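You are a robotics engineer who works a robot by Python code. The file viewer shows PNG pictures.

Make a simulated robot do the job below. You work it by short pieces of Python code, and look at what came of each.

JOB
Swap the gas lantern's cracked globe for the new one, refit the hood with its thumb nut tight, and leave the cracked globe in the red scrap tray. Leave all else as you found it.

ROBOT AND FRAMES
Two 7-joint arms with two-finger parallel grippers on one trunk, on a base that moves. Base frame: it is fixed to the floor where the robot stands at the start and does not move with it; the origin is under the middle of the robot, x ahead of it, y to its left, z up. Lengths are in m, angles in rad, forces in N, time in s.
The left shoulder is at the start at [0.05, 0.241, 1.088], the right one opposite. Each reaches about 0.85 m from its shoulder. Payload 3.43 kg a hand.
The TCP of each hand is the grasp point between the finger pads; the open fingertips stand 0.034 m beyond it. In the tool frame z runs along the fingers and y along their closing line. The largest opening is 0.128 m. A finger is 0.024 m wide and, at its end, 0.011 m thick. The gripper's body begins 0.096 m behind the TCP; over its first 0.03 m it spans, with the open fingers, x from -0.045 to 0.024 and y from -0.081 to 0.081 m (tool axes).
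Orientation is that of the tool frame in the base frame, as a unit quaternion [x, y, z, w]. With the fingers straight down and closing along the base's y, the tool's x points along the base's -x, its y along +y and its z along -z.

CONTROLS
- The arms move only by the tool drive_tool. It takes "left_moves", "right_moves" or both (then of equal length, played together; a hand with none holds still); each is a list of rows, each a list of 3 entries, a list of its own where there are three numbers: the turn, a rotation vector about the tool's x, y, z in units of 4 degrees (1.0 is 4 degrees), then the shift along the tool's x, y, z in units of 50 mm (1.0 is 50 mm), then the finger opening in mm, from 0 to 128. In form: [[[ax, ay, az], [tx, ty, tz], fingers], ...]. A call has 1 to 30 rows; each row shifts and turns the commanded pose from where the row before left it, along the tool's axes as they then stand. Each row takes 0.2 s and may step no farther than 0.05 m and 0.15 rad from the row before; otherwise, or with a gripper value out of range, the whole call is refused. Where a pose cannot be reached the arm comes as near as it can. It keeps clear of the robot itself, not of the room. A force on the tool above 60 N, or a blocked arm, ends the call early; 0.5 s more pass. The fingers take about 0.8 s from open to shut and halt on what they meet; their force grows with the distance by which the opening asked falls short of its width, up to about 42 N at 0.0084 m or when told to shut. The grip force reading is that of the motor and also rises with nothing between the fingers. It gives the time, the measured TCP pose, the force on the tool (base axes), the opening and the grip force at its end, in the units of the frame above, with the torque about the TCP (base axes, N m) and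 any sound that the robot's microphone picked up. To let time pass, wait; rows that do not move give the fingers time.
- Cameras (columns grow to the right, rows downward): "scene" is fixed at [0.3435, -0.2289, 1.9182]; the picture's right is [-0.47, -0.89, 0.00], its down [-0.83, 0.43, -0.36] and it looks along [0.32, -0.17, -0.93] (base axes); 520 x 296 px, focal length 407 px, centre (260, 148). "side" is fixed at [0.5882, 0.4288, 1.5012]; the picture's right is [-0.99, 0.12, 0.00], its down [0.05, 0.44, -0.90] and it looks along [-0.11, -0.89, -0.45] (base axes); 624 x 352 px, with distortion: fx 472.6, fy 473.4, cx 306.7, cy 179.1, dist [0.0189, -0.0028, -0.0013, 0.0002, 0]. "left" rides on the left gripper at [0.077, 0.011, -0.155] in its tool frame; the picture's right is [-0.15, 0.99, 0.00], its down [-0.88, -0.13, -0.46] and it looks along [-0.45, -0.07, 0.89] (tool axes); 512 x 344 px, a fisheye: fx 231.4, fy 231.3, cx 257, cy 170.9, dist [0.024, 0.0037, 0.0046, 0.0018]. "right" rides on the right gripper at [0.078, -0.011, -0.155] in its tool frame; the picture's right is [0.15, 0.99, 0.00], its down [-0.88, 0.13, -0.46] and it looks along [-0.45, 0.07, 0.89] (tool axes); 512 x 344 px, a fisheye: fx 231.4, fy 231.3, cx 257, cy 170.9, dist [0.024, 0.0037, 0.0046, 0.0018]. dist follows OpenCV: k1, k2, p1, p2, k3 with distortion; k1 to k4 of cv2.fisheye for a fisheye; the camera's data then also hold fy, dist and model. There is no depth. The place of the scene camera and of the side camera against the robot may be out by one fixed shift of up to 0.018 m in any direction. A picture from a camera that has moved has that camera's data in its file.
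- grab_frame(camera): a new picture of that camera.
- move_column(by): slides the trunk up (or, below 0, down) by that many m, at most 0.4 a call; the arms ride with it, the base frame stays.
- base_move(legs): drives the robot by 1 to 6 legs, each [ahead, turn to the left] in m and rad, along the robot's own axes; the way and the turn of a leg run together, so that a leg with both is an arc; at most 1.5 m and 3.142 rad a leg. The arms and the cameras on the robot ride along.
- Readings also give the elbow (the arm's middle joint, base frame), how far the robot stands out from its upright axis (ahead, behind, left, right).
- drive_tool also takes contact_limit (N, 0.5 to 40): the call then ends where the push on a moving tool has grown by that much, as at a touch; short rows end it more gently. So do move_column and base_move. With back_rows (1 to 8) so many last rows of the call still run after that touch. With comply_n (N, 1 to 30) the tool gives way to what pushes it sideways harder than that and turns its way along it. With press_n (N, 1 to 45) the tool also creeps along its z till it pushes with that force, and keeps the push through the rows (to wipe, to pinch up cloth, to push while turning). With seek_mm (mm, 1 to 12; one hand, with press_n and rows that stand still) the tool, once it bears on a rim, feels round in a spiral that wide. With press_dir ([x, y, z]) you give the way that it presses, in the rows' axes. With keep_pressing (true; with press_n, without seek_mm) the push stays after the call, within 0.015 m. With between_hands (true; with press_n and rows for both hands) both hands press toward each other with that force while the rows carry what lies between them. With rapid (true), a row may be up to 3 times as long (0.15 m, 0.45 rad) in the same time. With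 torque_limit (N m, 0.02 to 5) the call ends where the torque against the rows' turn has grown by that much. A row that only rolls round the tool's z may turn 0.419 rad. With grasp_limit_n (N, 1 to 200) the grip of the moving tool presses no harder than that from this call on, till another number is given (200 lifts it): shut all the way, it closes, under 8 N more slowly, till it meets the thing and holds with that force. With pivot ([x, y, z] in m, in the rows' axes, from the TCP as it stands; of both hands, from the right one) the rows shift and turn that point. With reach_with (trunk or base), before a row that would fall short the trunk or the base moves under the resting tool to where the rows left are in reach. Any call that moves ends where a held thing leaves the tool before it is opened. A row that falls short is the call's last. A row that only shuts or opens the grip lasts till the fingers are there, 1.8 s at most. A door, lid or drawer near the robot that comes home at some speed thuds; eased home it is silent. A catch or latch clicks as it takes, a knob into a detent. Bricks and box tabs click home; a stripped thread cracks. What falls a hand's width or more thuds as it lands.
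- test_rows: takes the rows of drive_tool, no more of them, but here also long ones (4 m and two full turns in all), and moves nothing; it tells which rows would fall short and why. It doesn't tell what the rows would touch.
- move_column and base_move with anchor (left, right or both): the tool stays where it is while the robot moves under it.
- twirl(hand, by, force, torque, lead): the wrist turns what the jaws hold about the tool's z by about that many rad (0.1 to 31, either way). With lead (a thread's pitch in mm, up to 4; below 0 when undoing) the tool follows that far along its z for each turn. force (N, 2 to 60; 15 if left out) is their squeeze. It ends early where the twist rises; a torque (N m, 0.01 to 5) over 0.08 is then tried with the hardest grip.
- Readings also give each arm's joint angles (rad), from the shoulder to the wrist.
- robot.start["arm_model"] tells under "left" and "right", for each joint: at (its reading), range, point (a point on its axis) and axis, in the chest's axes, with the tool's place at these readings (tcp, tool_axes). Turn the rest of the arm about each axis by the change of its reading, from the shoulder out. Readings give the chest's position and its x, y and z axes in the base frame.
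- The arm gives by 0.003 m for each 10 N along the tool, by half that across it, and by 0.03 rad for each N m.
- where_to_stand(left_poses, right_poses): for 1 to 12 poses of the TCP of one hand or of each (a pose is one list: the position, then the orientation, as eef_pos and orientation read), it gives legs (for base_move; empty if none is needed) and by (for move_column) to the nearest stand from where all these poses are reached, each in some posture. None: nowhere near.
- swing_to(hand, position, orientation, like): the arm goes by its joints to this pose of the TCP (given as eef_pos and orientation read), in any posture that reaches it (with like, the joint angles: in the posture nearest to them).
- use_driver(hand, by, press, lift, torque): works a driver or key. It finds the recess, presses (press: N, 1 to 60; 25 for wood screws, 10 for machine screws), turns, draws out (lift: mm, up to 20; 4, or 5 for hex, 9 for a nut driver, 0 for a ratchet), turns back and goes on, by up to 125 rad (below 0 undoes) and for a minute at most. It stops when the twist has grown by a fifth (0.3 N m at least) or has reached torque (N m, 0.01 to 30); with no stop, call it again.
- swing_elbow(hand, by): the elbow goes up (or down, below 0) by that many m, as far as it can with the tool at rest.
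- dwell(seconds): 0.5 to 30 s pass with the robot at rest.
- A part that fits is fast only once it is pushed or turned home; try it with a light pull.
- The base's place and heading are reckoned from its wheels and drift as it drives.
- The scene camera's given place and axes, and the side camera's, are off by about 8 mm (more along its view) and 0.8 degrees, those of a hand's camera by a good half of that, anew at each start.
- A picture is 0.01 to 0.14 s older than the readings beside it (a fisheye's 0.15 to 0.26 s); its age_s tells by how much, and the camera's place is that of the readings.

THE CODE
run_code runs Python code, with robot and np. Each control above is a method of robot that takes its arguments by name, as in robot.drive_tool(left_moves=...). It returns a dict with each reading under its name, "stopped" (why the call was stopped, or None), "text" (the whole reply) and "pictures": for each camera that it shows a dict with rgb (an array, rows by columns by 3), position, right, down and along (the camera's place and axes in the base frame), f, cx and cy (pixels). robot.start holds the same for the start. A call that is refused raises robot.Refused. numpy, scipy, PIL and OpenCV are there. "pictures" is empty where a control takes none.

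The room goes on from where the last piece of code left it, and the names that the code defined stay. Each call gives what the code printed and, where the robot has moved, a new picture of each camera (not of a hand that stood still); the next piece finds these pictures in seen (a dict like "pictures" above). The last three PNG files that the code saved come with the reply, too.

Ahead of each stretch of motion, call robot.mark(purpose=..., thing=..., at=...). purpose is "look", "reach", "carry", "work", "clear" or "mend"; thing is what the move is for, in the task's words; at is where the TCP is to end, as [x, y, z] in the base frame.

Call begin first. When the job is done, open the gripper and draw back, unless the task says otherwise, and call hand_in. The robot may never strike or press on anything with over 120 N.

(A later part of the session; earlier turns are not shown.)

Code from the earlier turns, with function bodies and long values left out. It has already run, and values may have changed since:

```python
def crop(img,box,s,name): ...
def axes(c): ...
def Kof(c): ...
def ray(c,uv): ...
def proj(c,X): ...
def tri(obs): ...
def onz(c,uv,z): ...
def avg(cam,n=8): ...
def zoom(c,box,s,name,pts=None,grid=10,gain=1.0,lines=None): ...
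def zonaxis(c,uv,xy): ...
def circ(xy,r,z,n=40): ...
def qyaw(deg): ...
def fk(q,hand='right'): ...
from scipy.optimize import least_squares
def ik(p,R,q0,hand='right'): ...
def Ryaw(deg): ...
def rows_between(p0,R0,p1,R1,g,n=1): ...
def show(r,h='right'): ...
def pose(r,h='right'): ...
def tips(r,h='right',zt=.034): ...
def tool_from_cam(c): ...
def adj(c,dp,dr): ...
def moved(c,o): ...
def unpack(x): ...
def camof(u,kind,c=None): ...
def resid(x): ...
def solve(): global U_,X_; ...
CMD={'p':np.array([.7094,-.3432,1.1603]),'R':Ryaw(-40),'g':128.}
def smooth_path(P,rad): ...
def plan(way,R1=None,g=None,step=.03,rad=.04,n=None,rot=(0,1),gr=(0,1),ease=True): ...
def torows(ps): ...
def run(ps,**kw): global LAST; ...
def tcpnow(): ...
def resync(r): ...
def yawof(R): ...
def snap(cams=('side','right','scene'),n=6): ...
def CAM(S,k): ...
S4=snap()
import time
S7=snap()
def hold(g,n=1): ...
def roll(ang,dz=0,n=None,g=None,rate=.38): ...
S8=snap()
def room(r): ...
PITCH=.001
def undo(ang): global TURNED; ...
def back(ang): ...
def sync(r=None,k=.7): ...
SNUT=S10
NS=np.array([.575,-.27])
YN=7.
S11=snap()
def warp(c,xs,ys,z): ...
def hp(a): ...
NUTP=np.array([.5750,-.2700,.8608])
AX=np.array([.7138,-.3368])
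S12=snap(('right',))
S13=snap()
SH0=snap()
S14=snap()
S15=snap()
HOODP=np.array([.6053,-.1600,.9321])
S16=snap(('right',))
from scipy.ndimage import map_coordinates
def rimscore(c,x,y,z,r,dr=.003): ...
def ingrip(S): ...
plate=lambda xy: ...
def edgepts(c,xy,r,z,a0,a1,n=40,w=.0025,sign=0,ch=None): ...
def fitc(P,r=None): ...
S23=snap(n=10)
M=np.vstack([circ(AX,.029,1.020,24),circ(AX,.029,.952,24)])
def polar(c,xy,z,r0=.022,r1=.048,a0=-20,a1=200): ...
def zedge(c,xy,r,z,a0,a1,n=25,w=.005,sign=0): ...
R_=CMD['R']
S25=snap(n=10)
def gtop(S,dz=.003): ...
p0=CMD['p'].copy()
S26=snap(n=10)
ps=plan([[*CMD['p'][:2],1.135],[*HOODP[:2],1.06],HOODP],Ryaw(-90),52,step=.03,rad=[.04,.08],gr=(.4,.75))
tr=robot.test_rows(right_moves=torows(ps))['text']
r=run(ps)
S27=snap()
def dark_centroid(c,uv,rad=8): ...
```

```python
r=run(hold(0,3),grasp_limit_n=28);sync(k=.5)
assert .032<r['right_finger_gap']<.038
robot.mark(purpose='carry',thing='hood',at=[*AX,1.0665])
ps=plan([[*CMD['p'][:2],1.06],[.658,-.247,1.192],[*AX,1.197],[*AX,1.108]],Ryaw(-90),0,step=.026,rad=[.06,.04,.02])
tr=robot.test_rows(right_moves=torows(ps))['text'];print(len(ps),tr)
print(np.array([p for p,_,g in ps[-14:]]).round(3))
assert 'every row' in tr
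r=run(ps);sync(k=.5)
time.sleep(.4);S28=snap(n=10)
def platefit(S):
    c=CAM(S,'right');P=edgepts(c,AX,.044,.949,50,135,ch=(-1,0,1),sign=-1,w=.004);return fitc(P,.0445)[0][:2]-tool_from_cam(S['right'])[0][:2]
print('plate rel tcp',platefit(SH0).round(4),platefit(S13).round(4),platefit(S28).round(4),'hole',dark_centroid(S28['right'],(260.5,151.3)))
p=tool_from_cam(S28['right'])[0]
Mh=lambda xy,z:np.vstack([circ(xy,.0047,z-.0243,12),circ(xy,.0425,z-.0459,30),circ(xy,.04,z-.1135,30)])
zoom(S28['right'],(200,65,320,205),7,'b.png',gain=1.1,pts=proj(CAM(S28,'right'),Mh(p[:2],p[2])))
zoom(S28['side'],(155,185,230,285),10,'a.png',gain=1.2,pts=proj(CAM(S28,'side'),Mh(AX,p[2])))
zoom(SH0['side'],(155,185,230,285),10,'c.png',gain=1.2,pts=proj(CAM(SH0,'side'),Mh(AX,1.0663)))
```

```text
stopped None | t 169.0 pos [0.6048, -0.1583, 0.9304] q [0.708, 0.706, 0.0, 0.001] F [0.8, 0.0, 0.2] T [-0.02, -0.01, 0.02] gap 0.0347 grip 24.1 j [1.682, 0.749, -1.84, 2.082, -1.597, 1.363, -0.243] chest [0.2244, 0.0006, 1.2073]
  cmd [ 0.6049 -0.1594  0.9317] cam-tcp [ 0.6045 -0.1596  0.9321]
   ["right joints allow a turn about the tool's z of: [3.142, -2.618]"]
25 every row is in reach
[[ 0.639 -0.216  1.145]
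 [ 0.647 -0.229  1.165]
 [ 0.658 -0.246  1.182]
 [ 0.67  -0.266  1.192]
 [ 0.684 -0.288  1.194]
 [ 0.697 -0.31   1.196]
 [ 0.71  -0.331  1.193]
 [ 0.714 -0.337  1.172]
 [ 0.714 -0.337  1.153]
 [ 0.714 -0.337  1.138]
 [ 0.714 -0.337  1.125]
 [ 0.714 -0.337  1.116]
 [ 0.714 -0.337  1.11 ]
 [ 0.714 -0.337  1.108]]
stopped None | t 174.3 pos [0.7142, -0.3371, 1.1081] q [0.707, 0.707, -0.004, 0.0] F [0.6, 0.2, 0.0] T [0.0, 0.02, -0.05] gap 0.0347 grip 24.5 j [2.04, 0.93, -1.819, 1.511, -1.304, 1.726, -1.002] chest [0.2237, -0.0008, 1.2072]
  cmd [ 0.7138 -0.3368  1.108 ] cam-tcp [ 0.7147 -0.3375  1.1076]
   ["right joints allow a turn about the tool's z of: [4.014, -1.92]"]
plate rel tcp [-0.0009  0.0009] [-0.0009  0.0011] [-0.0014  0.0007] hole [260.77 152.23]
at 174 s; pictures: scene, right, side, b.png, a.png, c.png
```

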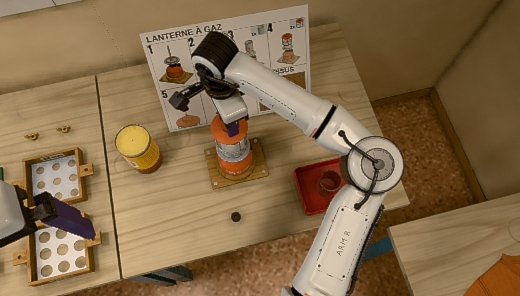

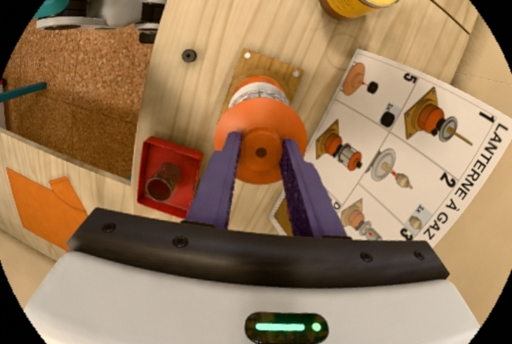

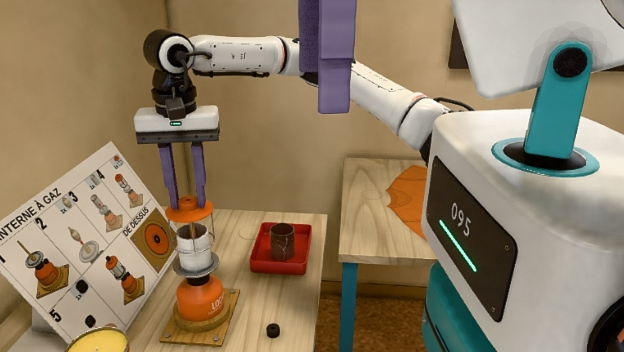

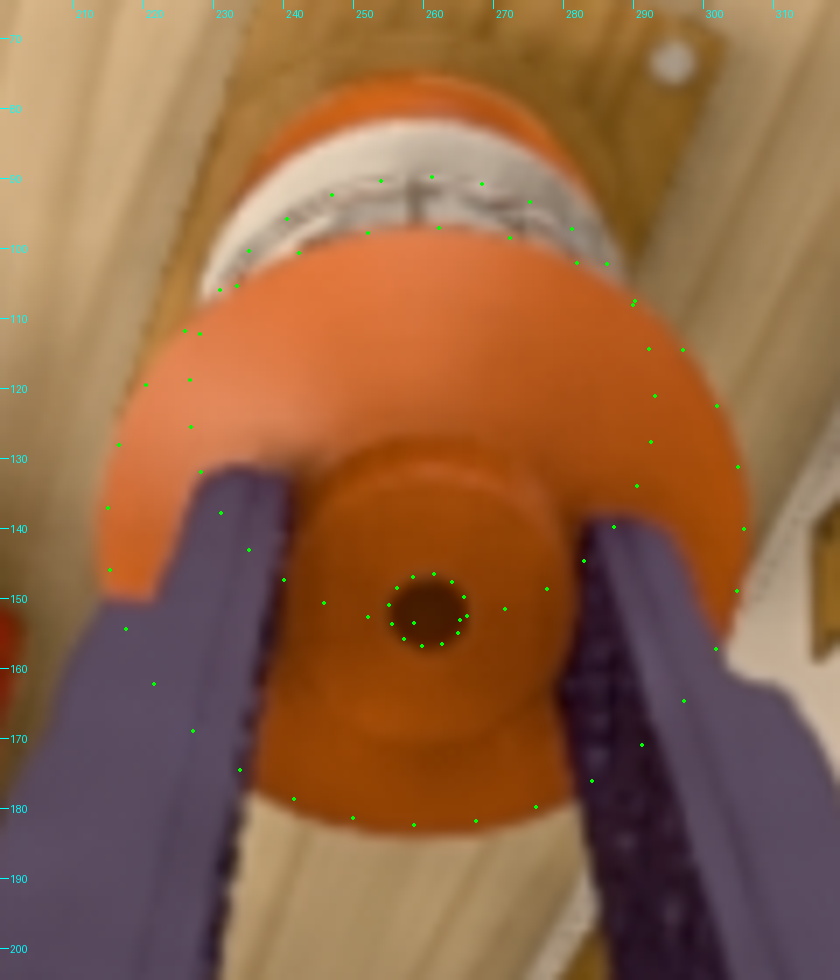

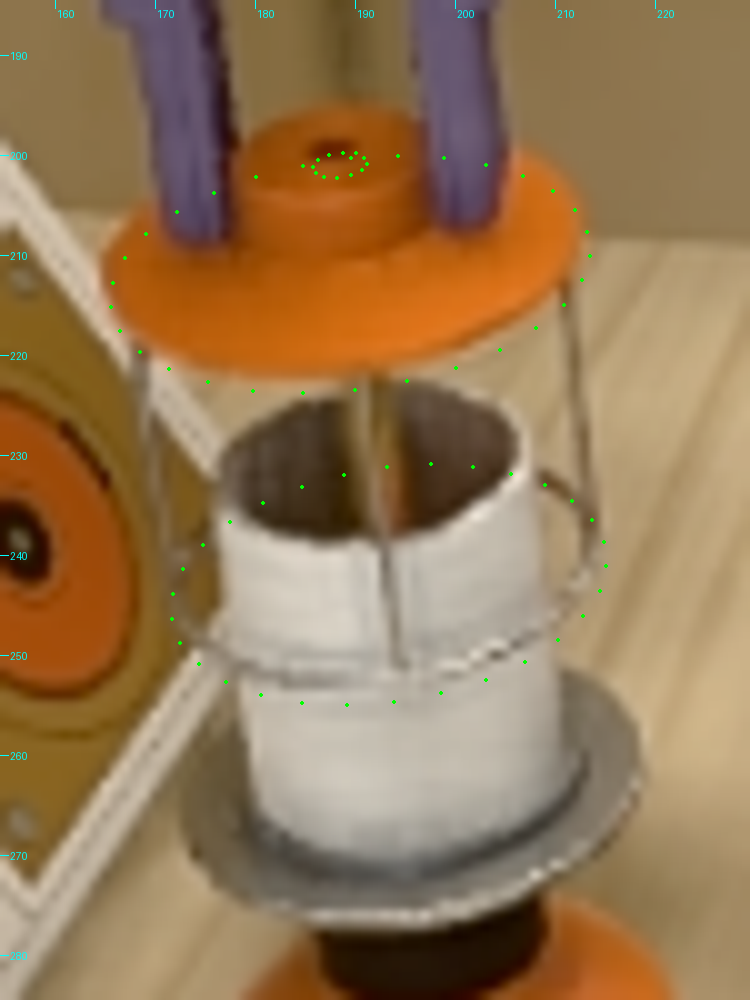

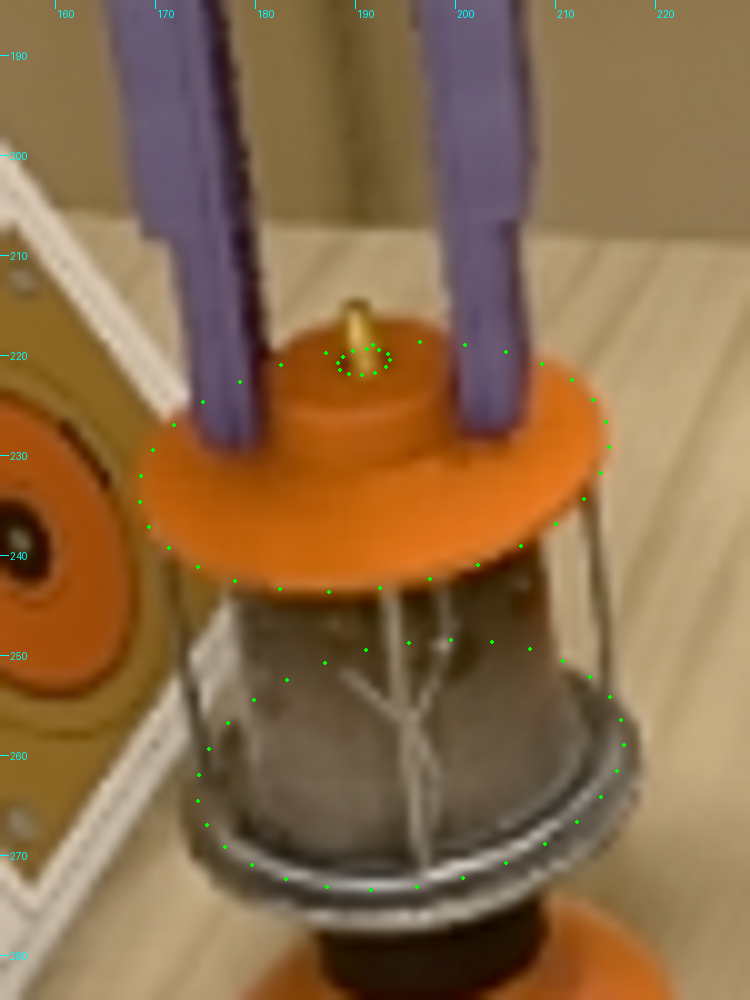

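```python
p0=CMD['p']+[-.0011,.0005,0];R_=Ryaw(-90)
ps=[(p0-[0,0,.001],R_,0.)]+[(p0-[0,0,.001+.004*i],R_,0.) for i in range(1,11)]+[(p0-[0,0,.041+.002*i],R_,0.) for i in range(1,4)]
print(ps[-1][0])
r=run(ps,contact_limit=4.)
time.sleep(.4);S29=snap(n=10)
zoom(S29['right'],(200,65,320,205),7,'b.png',gain=1.1)
zoom(S29['side'],(155,185,230,285),10,'a.png',gain=1.2,pts=proj(CAM(S28,'side'),Mh(AX,1.0663)))
```

```text
[ 0.71303126 -0.33654899  1.060924  ]
stopped stopped in row 14 (right hand): the force on the tool changed by as much as was asked; the commanded pose now lies on the row's line, as far along as the tool got | t 177.8 pos [0.7137, -0.3366, 1.0644] q [0.708, 0.706, 0.001, -0.001] F [0.5, -0.6, 1.2] T [-0.02, -0.02, 0.02] gap 0.0347 grip 23.9 j [1.963, 0.969, -1.831, 1.574, -1.351, 1.635, -0.984] chest [0.2236, -0.0007, 1.2072]
  cmd [ 0.7136 -0.337   1.0646] cam-tcp [ 0.7135 -0.3374  1.0649]
   ["right joints allow a turn about the tool's z of: [4.014, -1.92]", "stopped in row 14 (right hand): the force on the tool changed by as much as was asked; the commanded pose now lies on the row's line, as far along as the tool got"]
at 178 s; pictures: scene, right, side, b.png, a.png
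```

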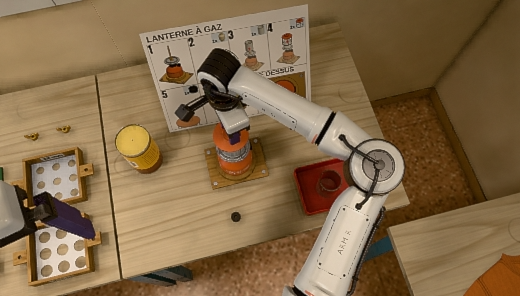

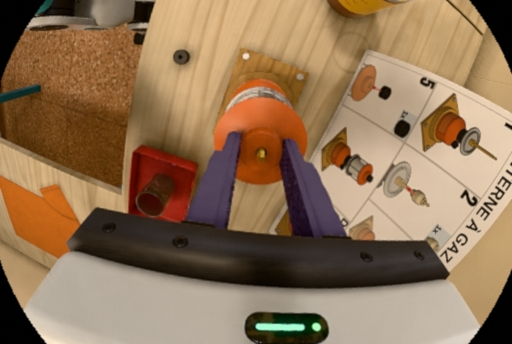

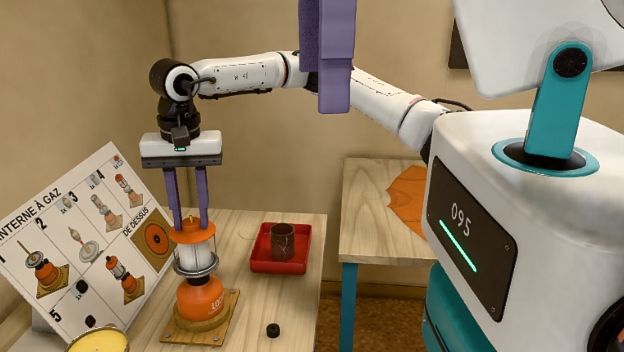

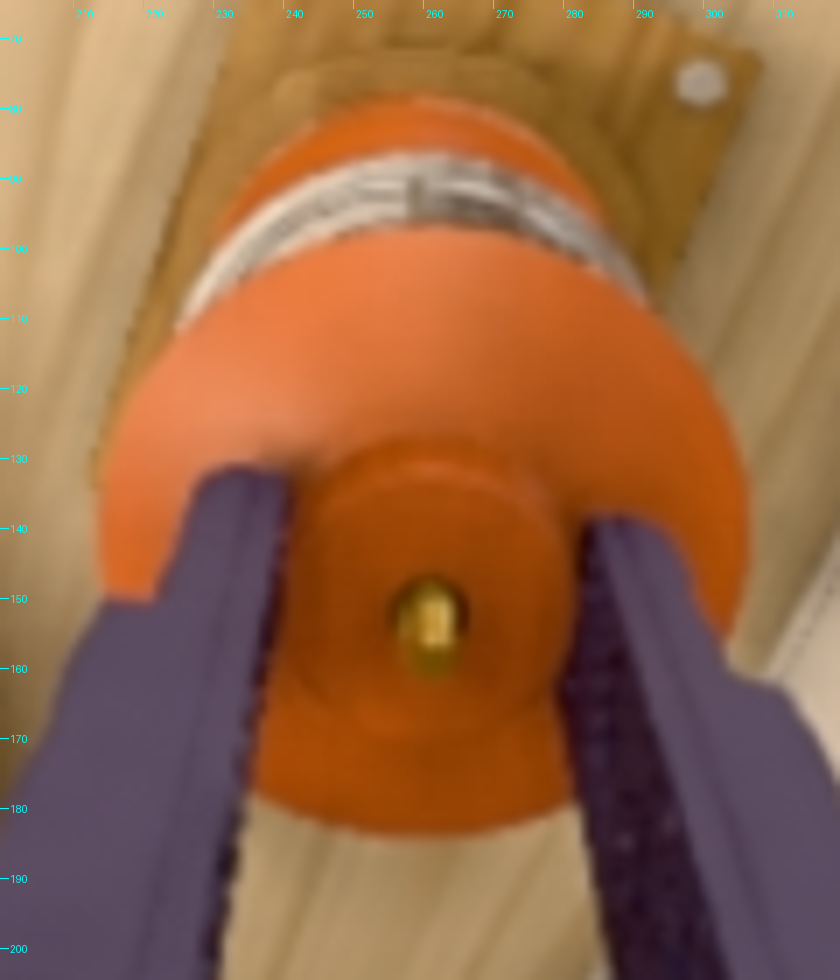

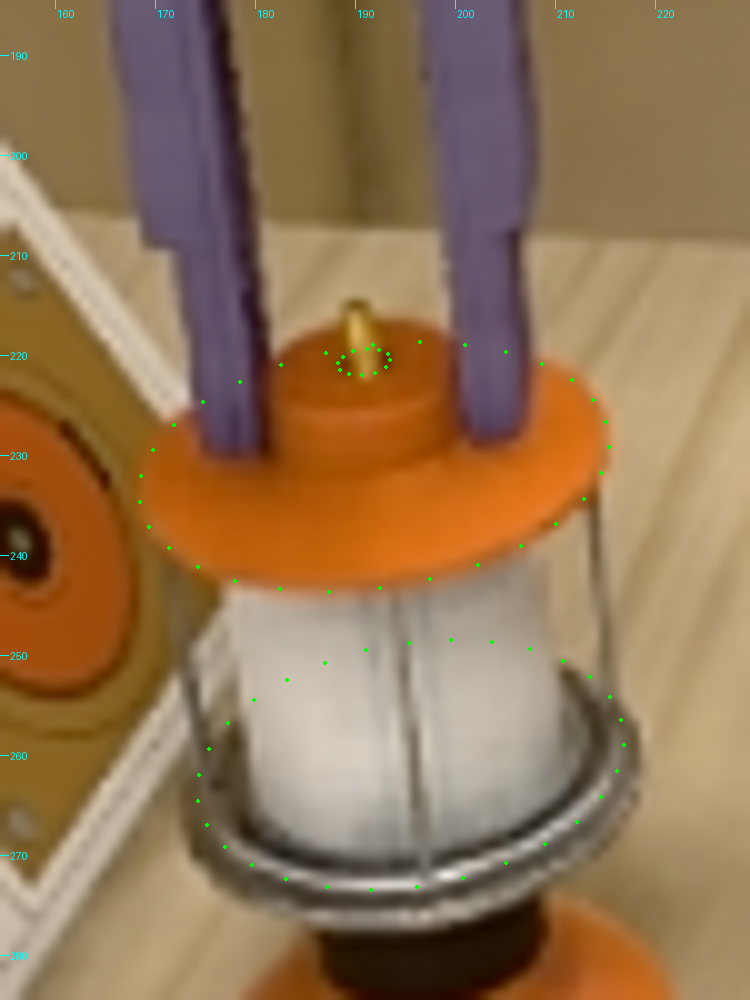

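```python
robot.mark(purpose='clear',thing='hood',at=[*AX,1.12])
r=run(hold(50));sync(k=.5)
robot.mark(purpose='reach',thing='thumb nut',at=list(NUTP))
ps=plan([[*CMD['p'][:2],1.135],[*NUTP[:2],1.10],NUTP+[0,0,.0005]],Ryaw(YN),42,step=.03,rad=[.04,.07],rot=(.1,.8),gr=(.3,.7))
tr=robot.test_rows(right_moves=torows(ps))['text'];print(len(ps),tr)
assert 'every row' in tr
r=run(ps);sync(k=.5)
time.sleep(.4);S30=snap()
def nutc(S): return dark_centroid(S['right'],(260.3,148),rad=21)
print(nutc(S12),nutc(S30))
zoom(S30['right'],(220,115,300,185),8,'b.png',gain=1.6)
zoom(S12['right'],(220,115,300,185),8,'c.png',gain=1.6)
zoom(S30['side'],(160,195,230,290),10,'a.png',gain=1.2)
```

```text
stopped None | t 178.5 pos [0.7137, -0.3367, 1.0644] q [0.708, 0.706, 0.001, -0.001] F [-0.8, 0.9, 0.2] T [0.0, 0.0, -0.02] gap 0.0498 grip 0.0 j [1.963, 0.969, -1.831, 1.576, -1.351, 1.635, -0.984] chest [0.2236, -0.0007, 1.2072]
  cmd [ 0.7136 -0.337   1.0646] cam-tcp [ 0.7135 -0.3375  1.0649]
   ["right joints allow a turn about the tool's z of: [4.014, -1.92]"]
24 every row is in reach
stopped None | t 183.6 pos [0.5749, -0.269, 0.8601] q [-0.061, 0.998, -0.003, -0.001] F [-0.4, -0.2, 0.9] T [-0.02, -0.02, 0.0] gap 0.0422 grip 0.1 j [1.545, 1.105, -1.96, 2.159, -1.822, 1.243, -2.166] chest [0.2235, 0.001, 1.2109]
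  cmd [ 0.575  -0.27    0.8613] cam-tcp [ 0.5749 -0.2697  0.8618]
   ["right joints allow a turn about the tool's z of: [5.236, -0.873]"]
[261.86 147.36] [260.92 145.92]
at 184 s; pictures: scene, right, side, b.png, c.png, a.png
```

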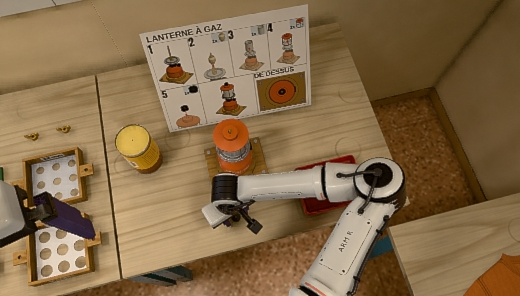

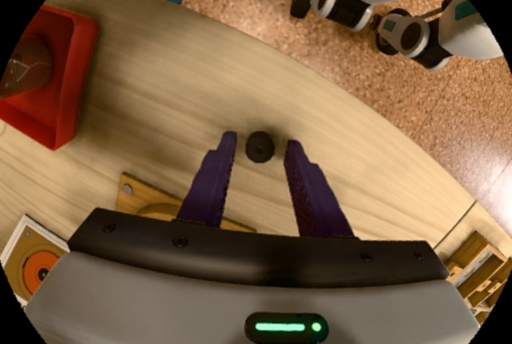

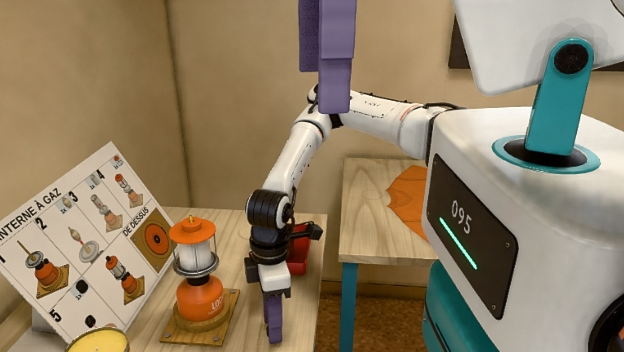

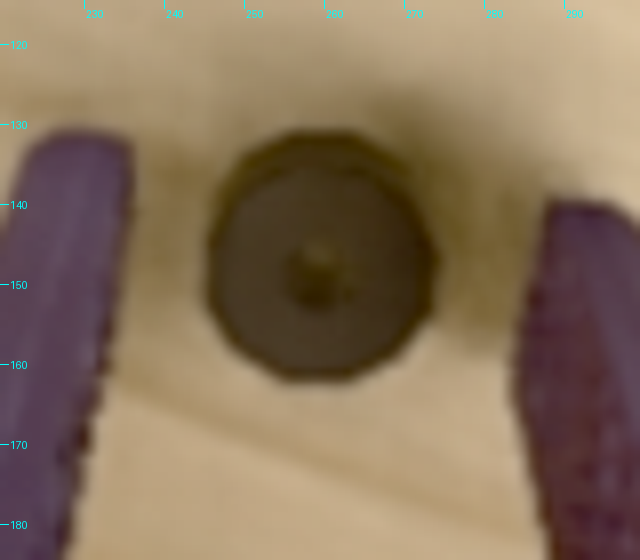

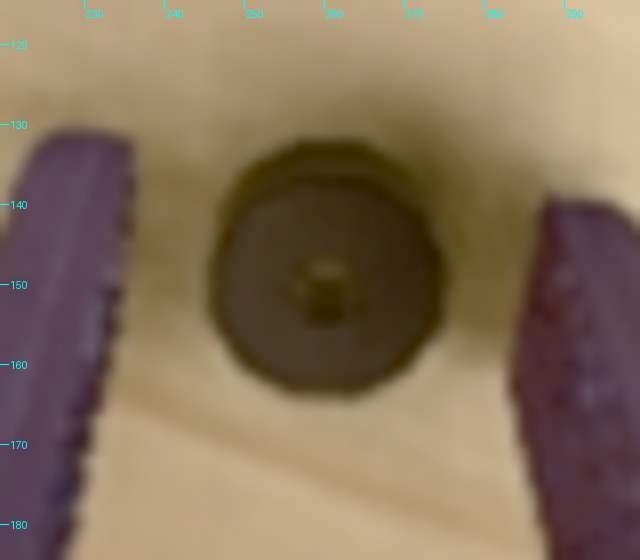

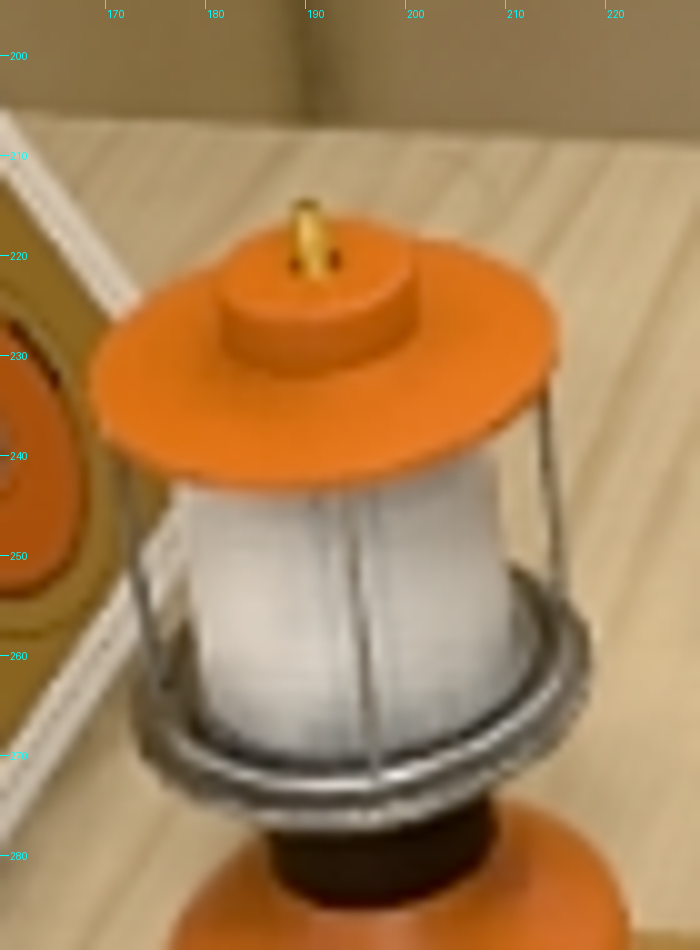

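```python
def outline(S,uv0,rad=14.5,angs=np.arange(0,360,6)):
    g=S['right']['rgb'].astype(float).mean(2);out=[];rs=np.linspace(rad-4,rad+4,81)
    for a in np.radians(angs):
        v=map_coordinates(g,[uv0[1]+1.08*rs*np.sin(a),uv0[0]+rs*np.cos(a)],order=3);d=np.gradient(v);i=np.argmax(d);w=np.clip(d-.5*d[i],0,None);r_=rs@w/w.sum()
        out.append((uv0[0]+r_*np.cos(a),uv0[1]+1.08*r_*np.sin(a)))
    return np.array(out)
def nutfit(S,uv0,angs,ztop=None):
    c=CAM(S,'right');p,R=tool_from_cam(S['right']);E=outline(S,uv0,angs=angs);d=ray(c,E)@R;o=R.T@(c['position']-p);low=np.sin(np.radians(angs))<-.2
    def f(v):
        zt=v[2] if ztop is None else ztop;z=np.where(low,zt+.013,zt);P=o+d*((z-o[2])/d[:,2])[:,None];return np.hypot(P[:,0]-v[0],P[:,1]-v[1])-(.01245 if ztop is None else v[2])
    s=least_squares(f,[0,0,.025 if ztop is None else .0125],x_scale=.001);return (s.x*1000).round(2),round(np.std(s.fun)*1000,2)
an=np.r_[np.arange(0,181,5),np.arange(220,321,5)]
for nm,S,uv in(('S4 (top at 22.3)',S4,(260.2,151)),('S8 (top at 27)',S8,(260,149.5)),('S12',S12,(260.4,148)),('S30',S30,(260,146.5))): print(nm,nutfit(S,uv,an))
an2=np.r_[np.arange(45,136,5),np.arange(235,306,5)]
for nm,S,uv in(('S10',SNUT,(260.2,148)),('S11',S11,(260.2,148)),('S12',S12,(260.2,148)),('S30',S30,(260,146.5))): print(nm,nutfit(S,uv,an2))
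print('nut on table',tri([(CAM(S29,'side'),(273.2,327.6)),(CAM(S29,'right'),(181.3,57))]))
zoom(S30['side'],(245,295,305,352),12,'a.png',gain=1.3,pts=proj(CAM(S30,'side'),tips(LAST)))
zoom(S11['side'],(245,295,305,352),12,'b.png',gain=1.3,pts=proj(CAM(S30,'side'),tips({'right_eef_pos':NUTP,'right_orientation':qyaw(7),'right_finger_gap':.0233})))
zoom(S29['side'],(245,295,305,352),12,'c.png',gain=1.3,pts=proj(CAM(S30,'side'),np.vstack([circ(NS,.0125,.821,16),circ(NS,.0125,.834,16)])))
```

```text
S4 (top at 22.3) (array([ 2.05, -0.48, 14.88]), np.float64(0.22))
S8 (top at 27) (array([ 2.57, -0.59, 16.82]), np.float64(0.28))
S12 (array([ 2.69, -0.44, 19.71]), np.float64(0.22))
S30 (array([ 2.44, -1.08, 23.76]), np.float64(0.26))
S10 (array([ 2.45, -0.44, 20.23]), np.float64(0.14))
S11 (array([ 2.38, -0.49, 20.3 ]), np.float64(0.15))
S12 (array([ 2.49, -0.43, 20.06]), np.float64(0.14))
S30 (array([ 2.18, -1.14, 24.22]), np.float64(0.12))
nut on table (array([ 0.57322852, -0.26991617,  0.82970237]), [array([-0.4,  0.2]), array([-0.6,  0.1])])
at 184 s; pictures: a.png, b.png, c.png
```

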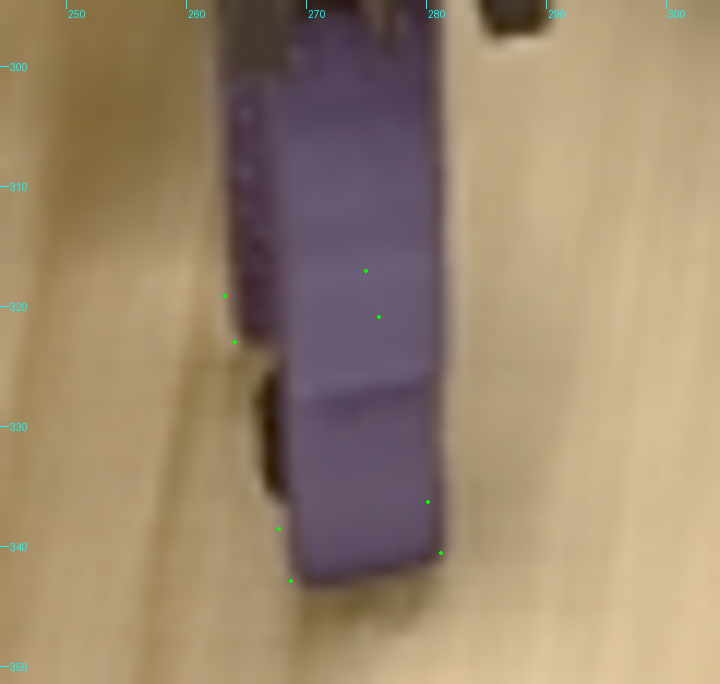

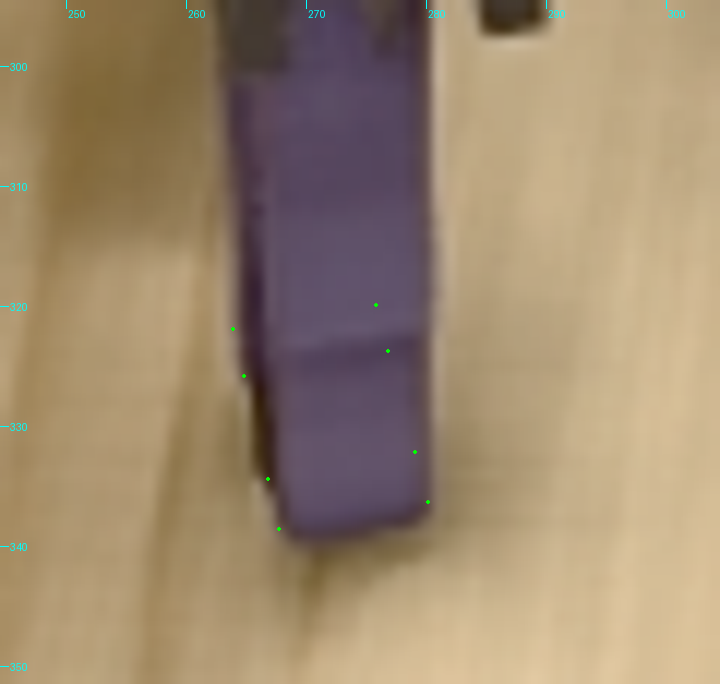

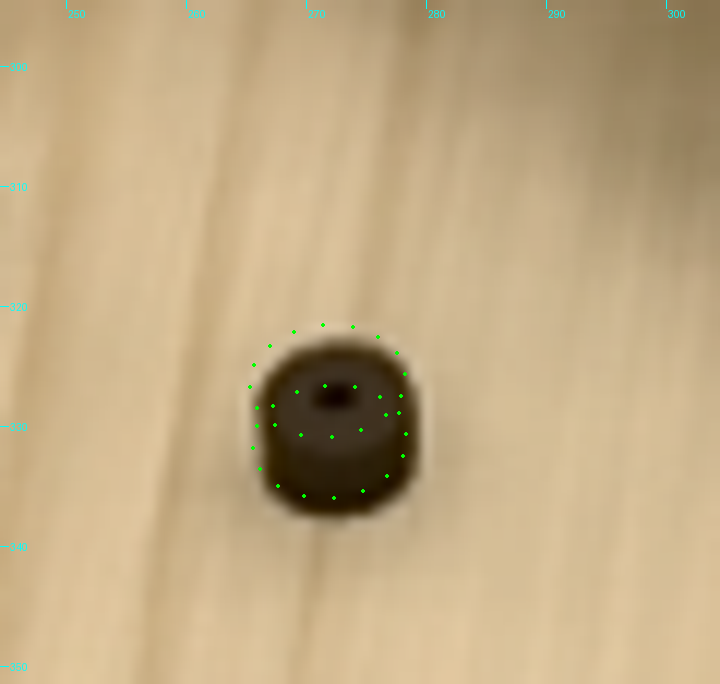

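```python
p0=CMD['p']+CMD['R']@np.array([-.0002,-.00065,.0045])
ps=plan([p0],Ryaw(YN),34,n=2);ps+=[(ps[-1][0],ps[-1][1],0.)]*2
r=run(ps,grasp_limit_n=30);sync(k=.5)
assert .022<r['right_finger_gap']<.027
robot.mark(purpose='carry',thing='thumb nut',at=[*AX,1.088])
ps=plan([[*CMD['p'][:2],1.11],[*AX,1.13],[*AX,1.098]],Ryaw(YN),0,step=.03,rad=[.07,.025])
tr=robot.test_rows(right_moves=torows(ps))['text'];print(len(ps),tr)
print(np.array([p for p,_,g in ps[-10:]]).round(3))
assert 'every row' in tr
r=run(ps);sync(k=.5)
time.sleep(.6);S31=snap(n=10)
print('nut in hand',nutfit(S31,(260.2,148),an2),'ref',nutfit(SNUT,(260.2,148),an2))
def platefit2(S):
    c=CAM(S,'right');p,R=tool_from_cam(S['right']);a=np.degrees(np.arctan2(R[1,0],R[0,0]))
    P=edgepts(c,AX,.044,.949,a-38,a+38,ch=(-1,0,1),sign=-1,w=.004);return ((fitc(P,.0445)[0][:2]-p[:2])*1000).round(2)
def hoodfit(S):
    c=CAM(S,'right');p,R=tool_from_cam(S['right']);a=np.degrees(np.arctan2(R[1,0],R[0,0]))
    P=np.vstack([edgepts(c,AX,.0425,1.0206,a-95,a+95,n=60,ch=(1,-1,0),sign=-1,w=.004),edgepts(c,AX,.0425,1.0206,a+165,a+195,n=20,ch=(1,-1,0),sign=-1,w=.004)]);f=fitc(P);return ((f[0][:2]-p[:2])*1000).round(2),round(f[0][2]*1000,2),round(f[1]*1000,2)
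for nm,S in(('S7',S7),('SNUT',SNUT),('now',S31)): print(nm,'plate',platefit2(S),'hood',hoodfit(S),tool_from_cam(S['right'])[0].round(4))
zoom(S31['right'],(205,80,315,190),8,'b.png',gain=1.5)
zoom(S31['side'],(165,190,220,250),14,'a.png',gain=1.3)
zoom(SNUT['side'],(165,190,220,250),14,'c.png',gain=1.3)
```

```text
stopped None | t 186.3 pos [0.5746, -0.2703, 0.8559] q [-0.061, 0.998, 0.002, 0.002] F [0.0, 0.0, 0.6] T [0.0, 0.0, 0.04] gap 0.023 grip 24.0 j [1.532, 1.112, -1.963, 2.154, -1.831, 1.225, -2.176] chest [0.2234, 0.001, 1.2109]
  cmd [ 0.5752 -0.2703  0.8566] cam-tcp [ 0.576  -0.2721  0.8582]
   ["right joints allow a turn about the tool's z of: [5.236, -0.873]"]
19 every row is in reach
[[ 0.583 -0.274  1.08 ]
 [ 0.599 -0.282  1.103]
 [ 0.622 -0.293  1.115]
 [ 0.648 -0.305  1.121]
 [ 0.673 -0.317  1.124]
 [ 0.694 -0.327  1.127]
 [ 0.709 -0.335  1.122]
 [ 0.714 -0.337  1.11 ]
 [ 0.714 -0.337  1.101]
 [ 0.714 -0.337  1.098]]
stopped None | t 190.4 pos [0.7134, -0.3355, 1.0983] q [-0.063, 0.998, -0.002, 0.0] F [0.1, 0.2, -1.2] T [-0.01, 0.01, 0.01] gap 0.023 grip 23.9 j [1.951, 0.951, -1.71, 1.534, -1.36, 1.752, -2.681] chest [0.2252, 0.0009, 1.2066]
  cmd [ 0.7138 -0.3368  1.098 ] cam-tcp [ 0.714  -0.3373  1.0998]
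   ["right joints allow a turn about the tool's z of: [5.76, -0.349]"]
nut in hand (array([ 2.41, -0.48, 17.06]), np.float64(0.16)) ref (array([ 2.45, -0.44, 20.23]), np.float64(0.14))
S7 plate [-0.21 -0.69] hood (array([0.53, 0.36]), np.float64(43.2), np.float64(0.24)) [ 0.7144 -0.3375  1.0814]
SNUT plate [ 0.04 -0.65] hood (array([0.7 , 0.41]), np.float64(43.22), np.float64(0.14)) [ 0.7147 -0.3366  1.0898]
now plate [ 0.16 -1.01] hood (array([0.24, 0.65]), np.float64(42.91), np.float64(0.27)) [ 0.714  -0.3373  1.0998]
at 190 s; pictures: scene, right, side, b.png, a.png, c.png
```

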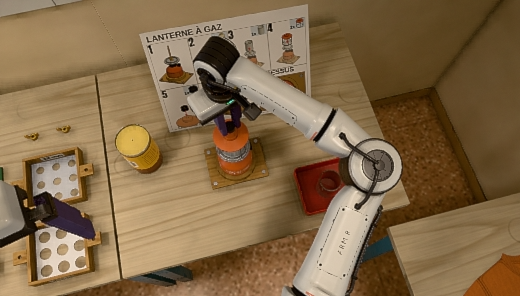

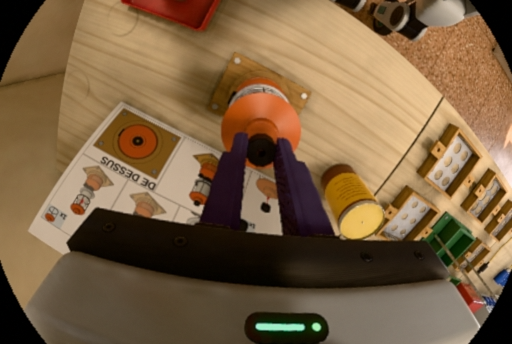

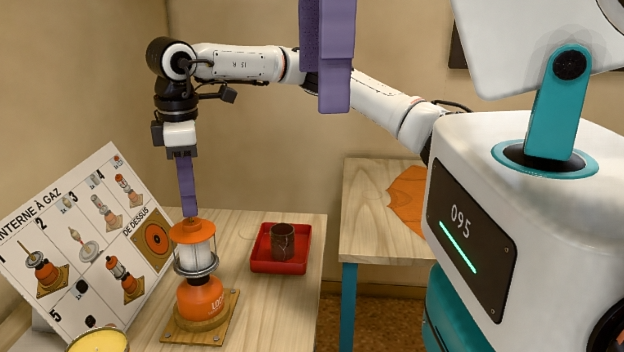

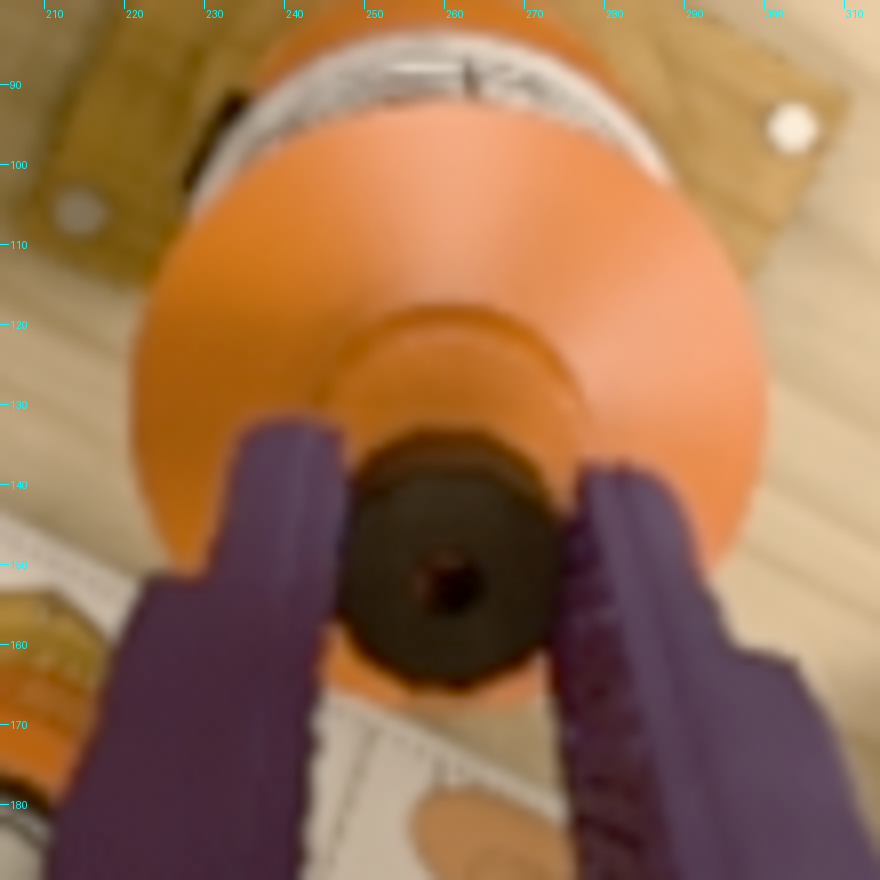

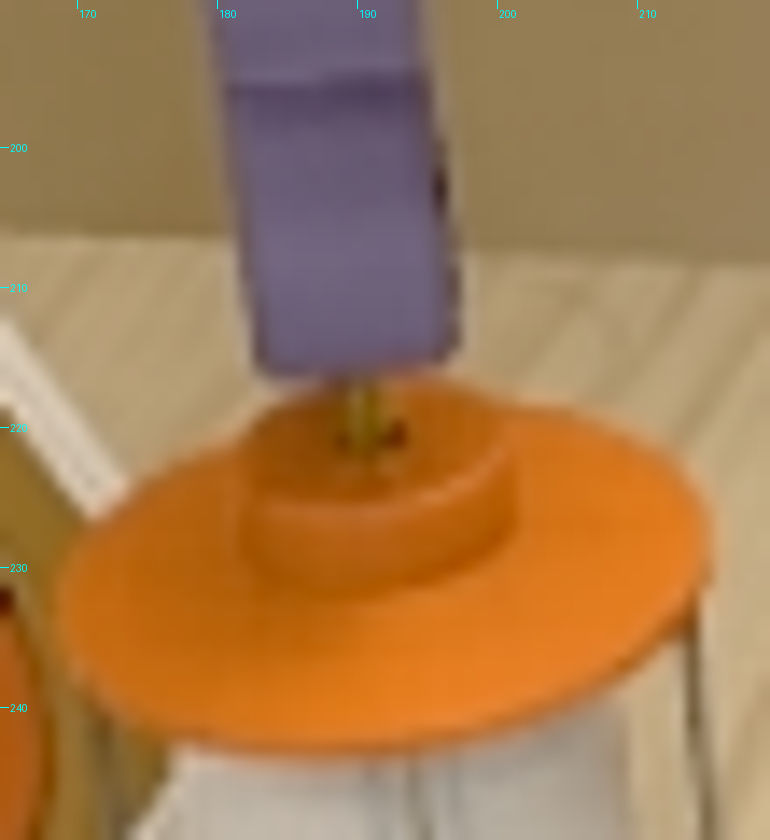

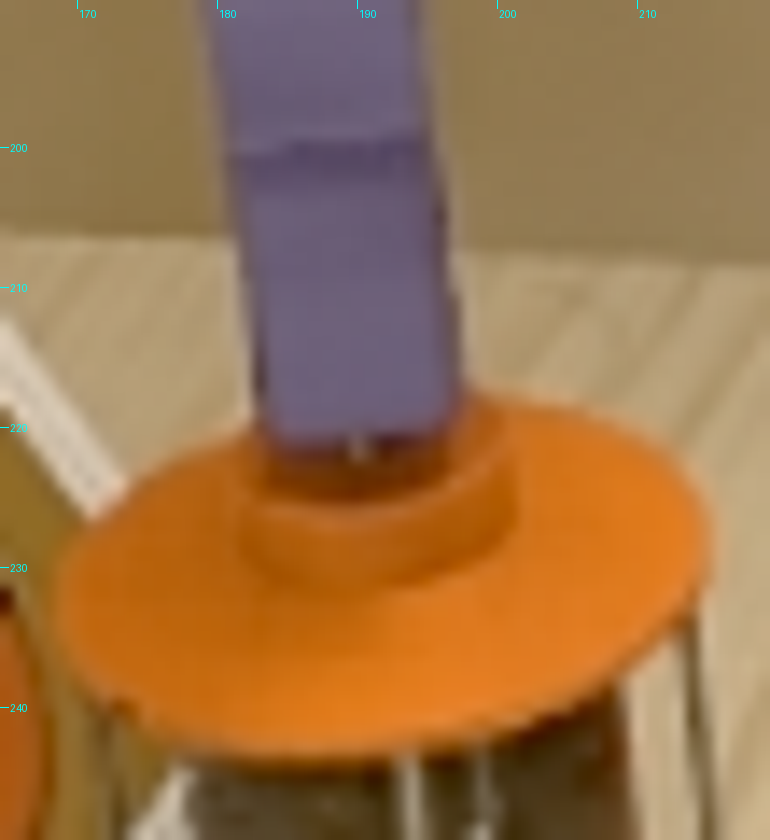

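```python
p0=CMD['p']+[.0001,-.0002,0];R_=Ryaw(YN)
ps=[(p0-[0,0,.0022*i],R_,0.) for i in range(1,10)]
print(ps[-1][0])
r=run(ps,contact_limit=4.)
time.sleep(.6);S32=snap(n=10)
print('nut in hand',nutfit(S32,(260.2,148),an2),'plate',platefit2(S32))
zoom(S32['right'],(205,80,315,190),8,'b.png',gain=1.5)
zoom(S32['side'],(165,190,220,250),14,'a.png',gain=1.3)
```

```text
[ 0.71385232 -0.33680137  1.07871926]
stopped stopped in row 9 (right hand): the force on the tool changed by as much as was asked; the commanded pose now lies on the row's line, as far along as the tool got | t 192.8 pos [0.7132, -0.3354, 1.0831] q [-0.062, 0.998, -0.001, 0.0] F [0.3, -0.4, 0.2] T [0.02, -0.03, 0.02] gap 0.023 grip 23.7 j [1.922, 0.962, -1.712, 1.55, -1.375, 1.723, -2.677] chest [0.2252, 0.001, 1.2066]
  cmd [ 0.7134 -0.3367  1.0831] cam-tcp [ 0.7137 -0.3381  1.0832]
   ["right joints allow a turn about the tool's z of: [5.76, -0.349]", "stopped in row 9 (right hand): the force on the tool changed by as much as was asked; the commanded pose now lies on the row's line, as far along as the tool got"]
nut in hand (array([ 2.47, -0.48, 16.98]), np.float64(0.16)) plate [-0.18 -1.17]
at 193 s; pictures: scene, right, side, b.png, a.png
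```

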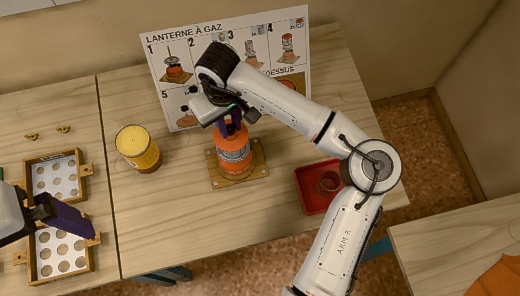

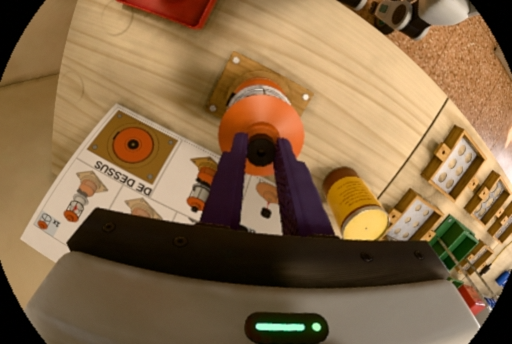

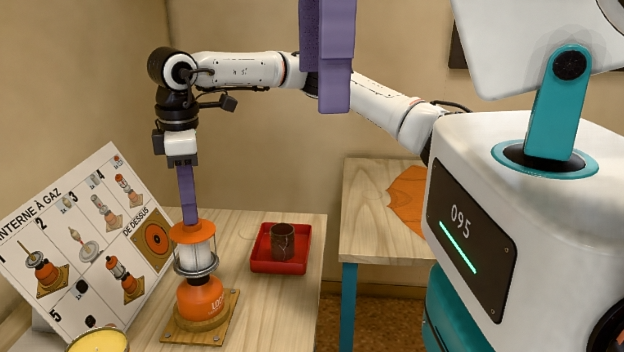

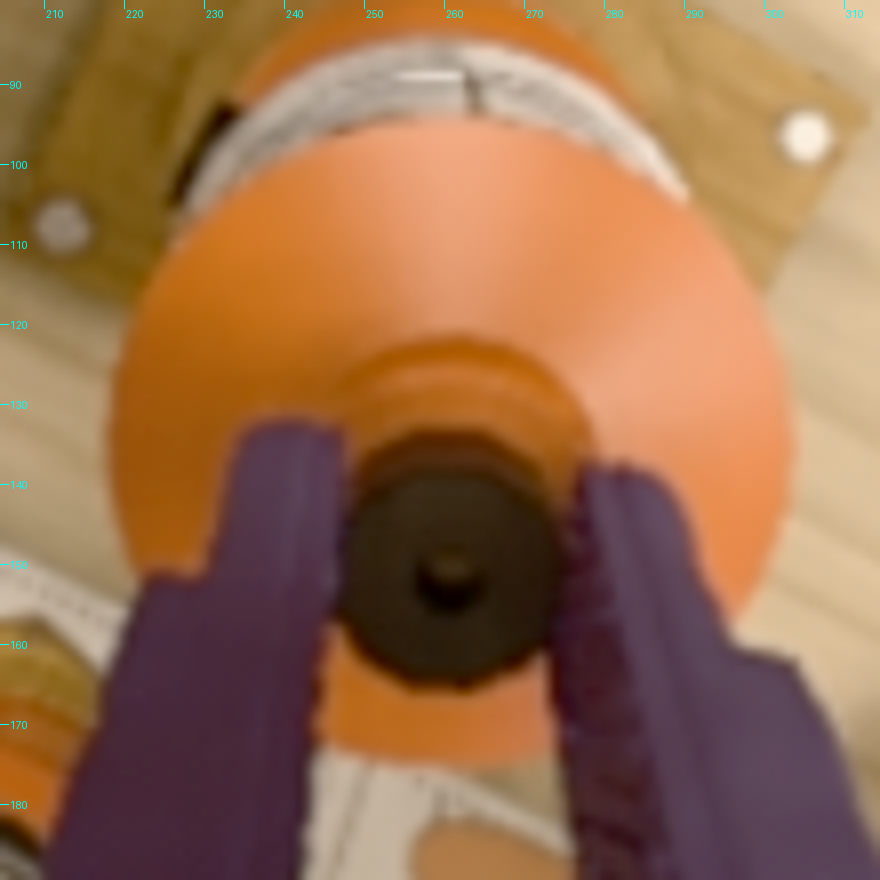

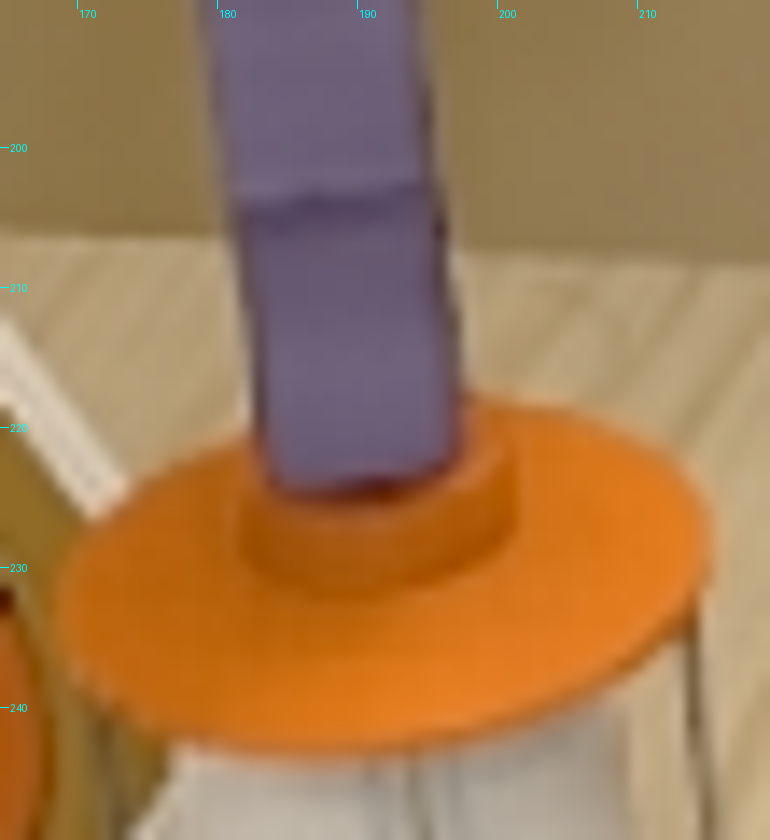

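```python
robot.mark(purpose='work',thing='thumb nut',at=[*AX,1.081])
ps=roll(5.4,-PITCH*5.4/6.283,g=0.,rate=.33);ps=[(p-[0,0,.0008*min(1,(i+1)/2)],R,g) for i,(p,R,g) in enumerate(ps)]
r=run(ps,torque_limit=.25)
DONE=5.4
if not r['stopped']:
    p,R=CMD['p'],CMD['R']
    r=run([(p+[0,0,.0015],R,0.)]+[(p+[0,0,.003],R,0.)]*4);print(r.get('right_mean force'))
time.sleep(.6);S33=snap(n=8)
zoom(S33['right'],(205,80,315,190),8,'b.png',gain=1.5)
zoom(S33['side'],(165,190,220,250),14,'a.png',gain=1.3)
```

```text
stopped None | t 196.8 pos [0.7133, -0.3358, 1.0824] q [-0.48, 0.877, -0.001, 0.001] F [0.5, -0.8, 5.3] T [-0.01, 0.08, 0.01] gap 0.023 grip 23.3 j [2.122, 0.927, -2.009, 1.552, -1.251, 1.593, 2.697] chest [0.2241, -0.0002, 1.2064]
  cmd [ 0.7134 -0.3367  1.0815] cam-tcp [ 0.7144 -0.3359  1.0843]
   ["right joints allow a turn about the tool's z of: [0.349, -5.585]"]
stopped None | t 197.8 pos [0.7133, -0.3358, 1.0824] q [-0.481, 0.876, 0.001, 0.0] F [0.0, -0.4, -1.9] T [0.02, 0.0, -0.04] gap 0.023 grip 23.9 j [2.122, 0.929, -2.009, 1.553, -1.251, 1.595, 2.695] chest [0.2246, -0.0004, 1.2064]
  cmd [ 0.7134 -0.3367  1.0845] cam-tcp [ 0.7136 -0.3371  1.0822]
   ["right joints allow a turn about the tool's z of: [0.349, -5.585]"]
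[0.35, 0.11, -1.72]
at 198 s; pictures: scene, right, side, b.png, a.png
```

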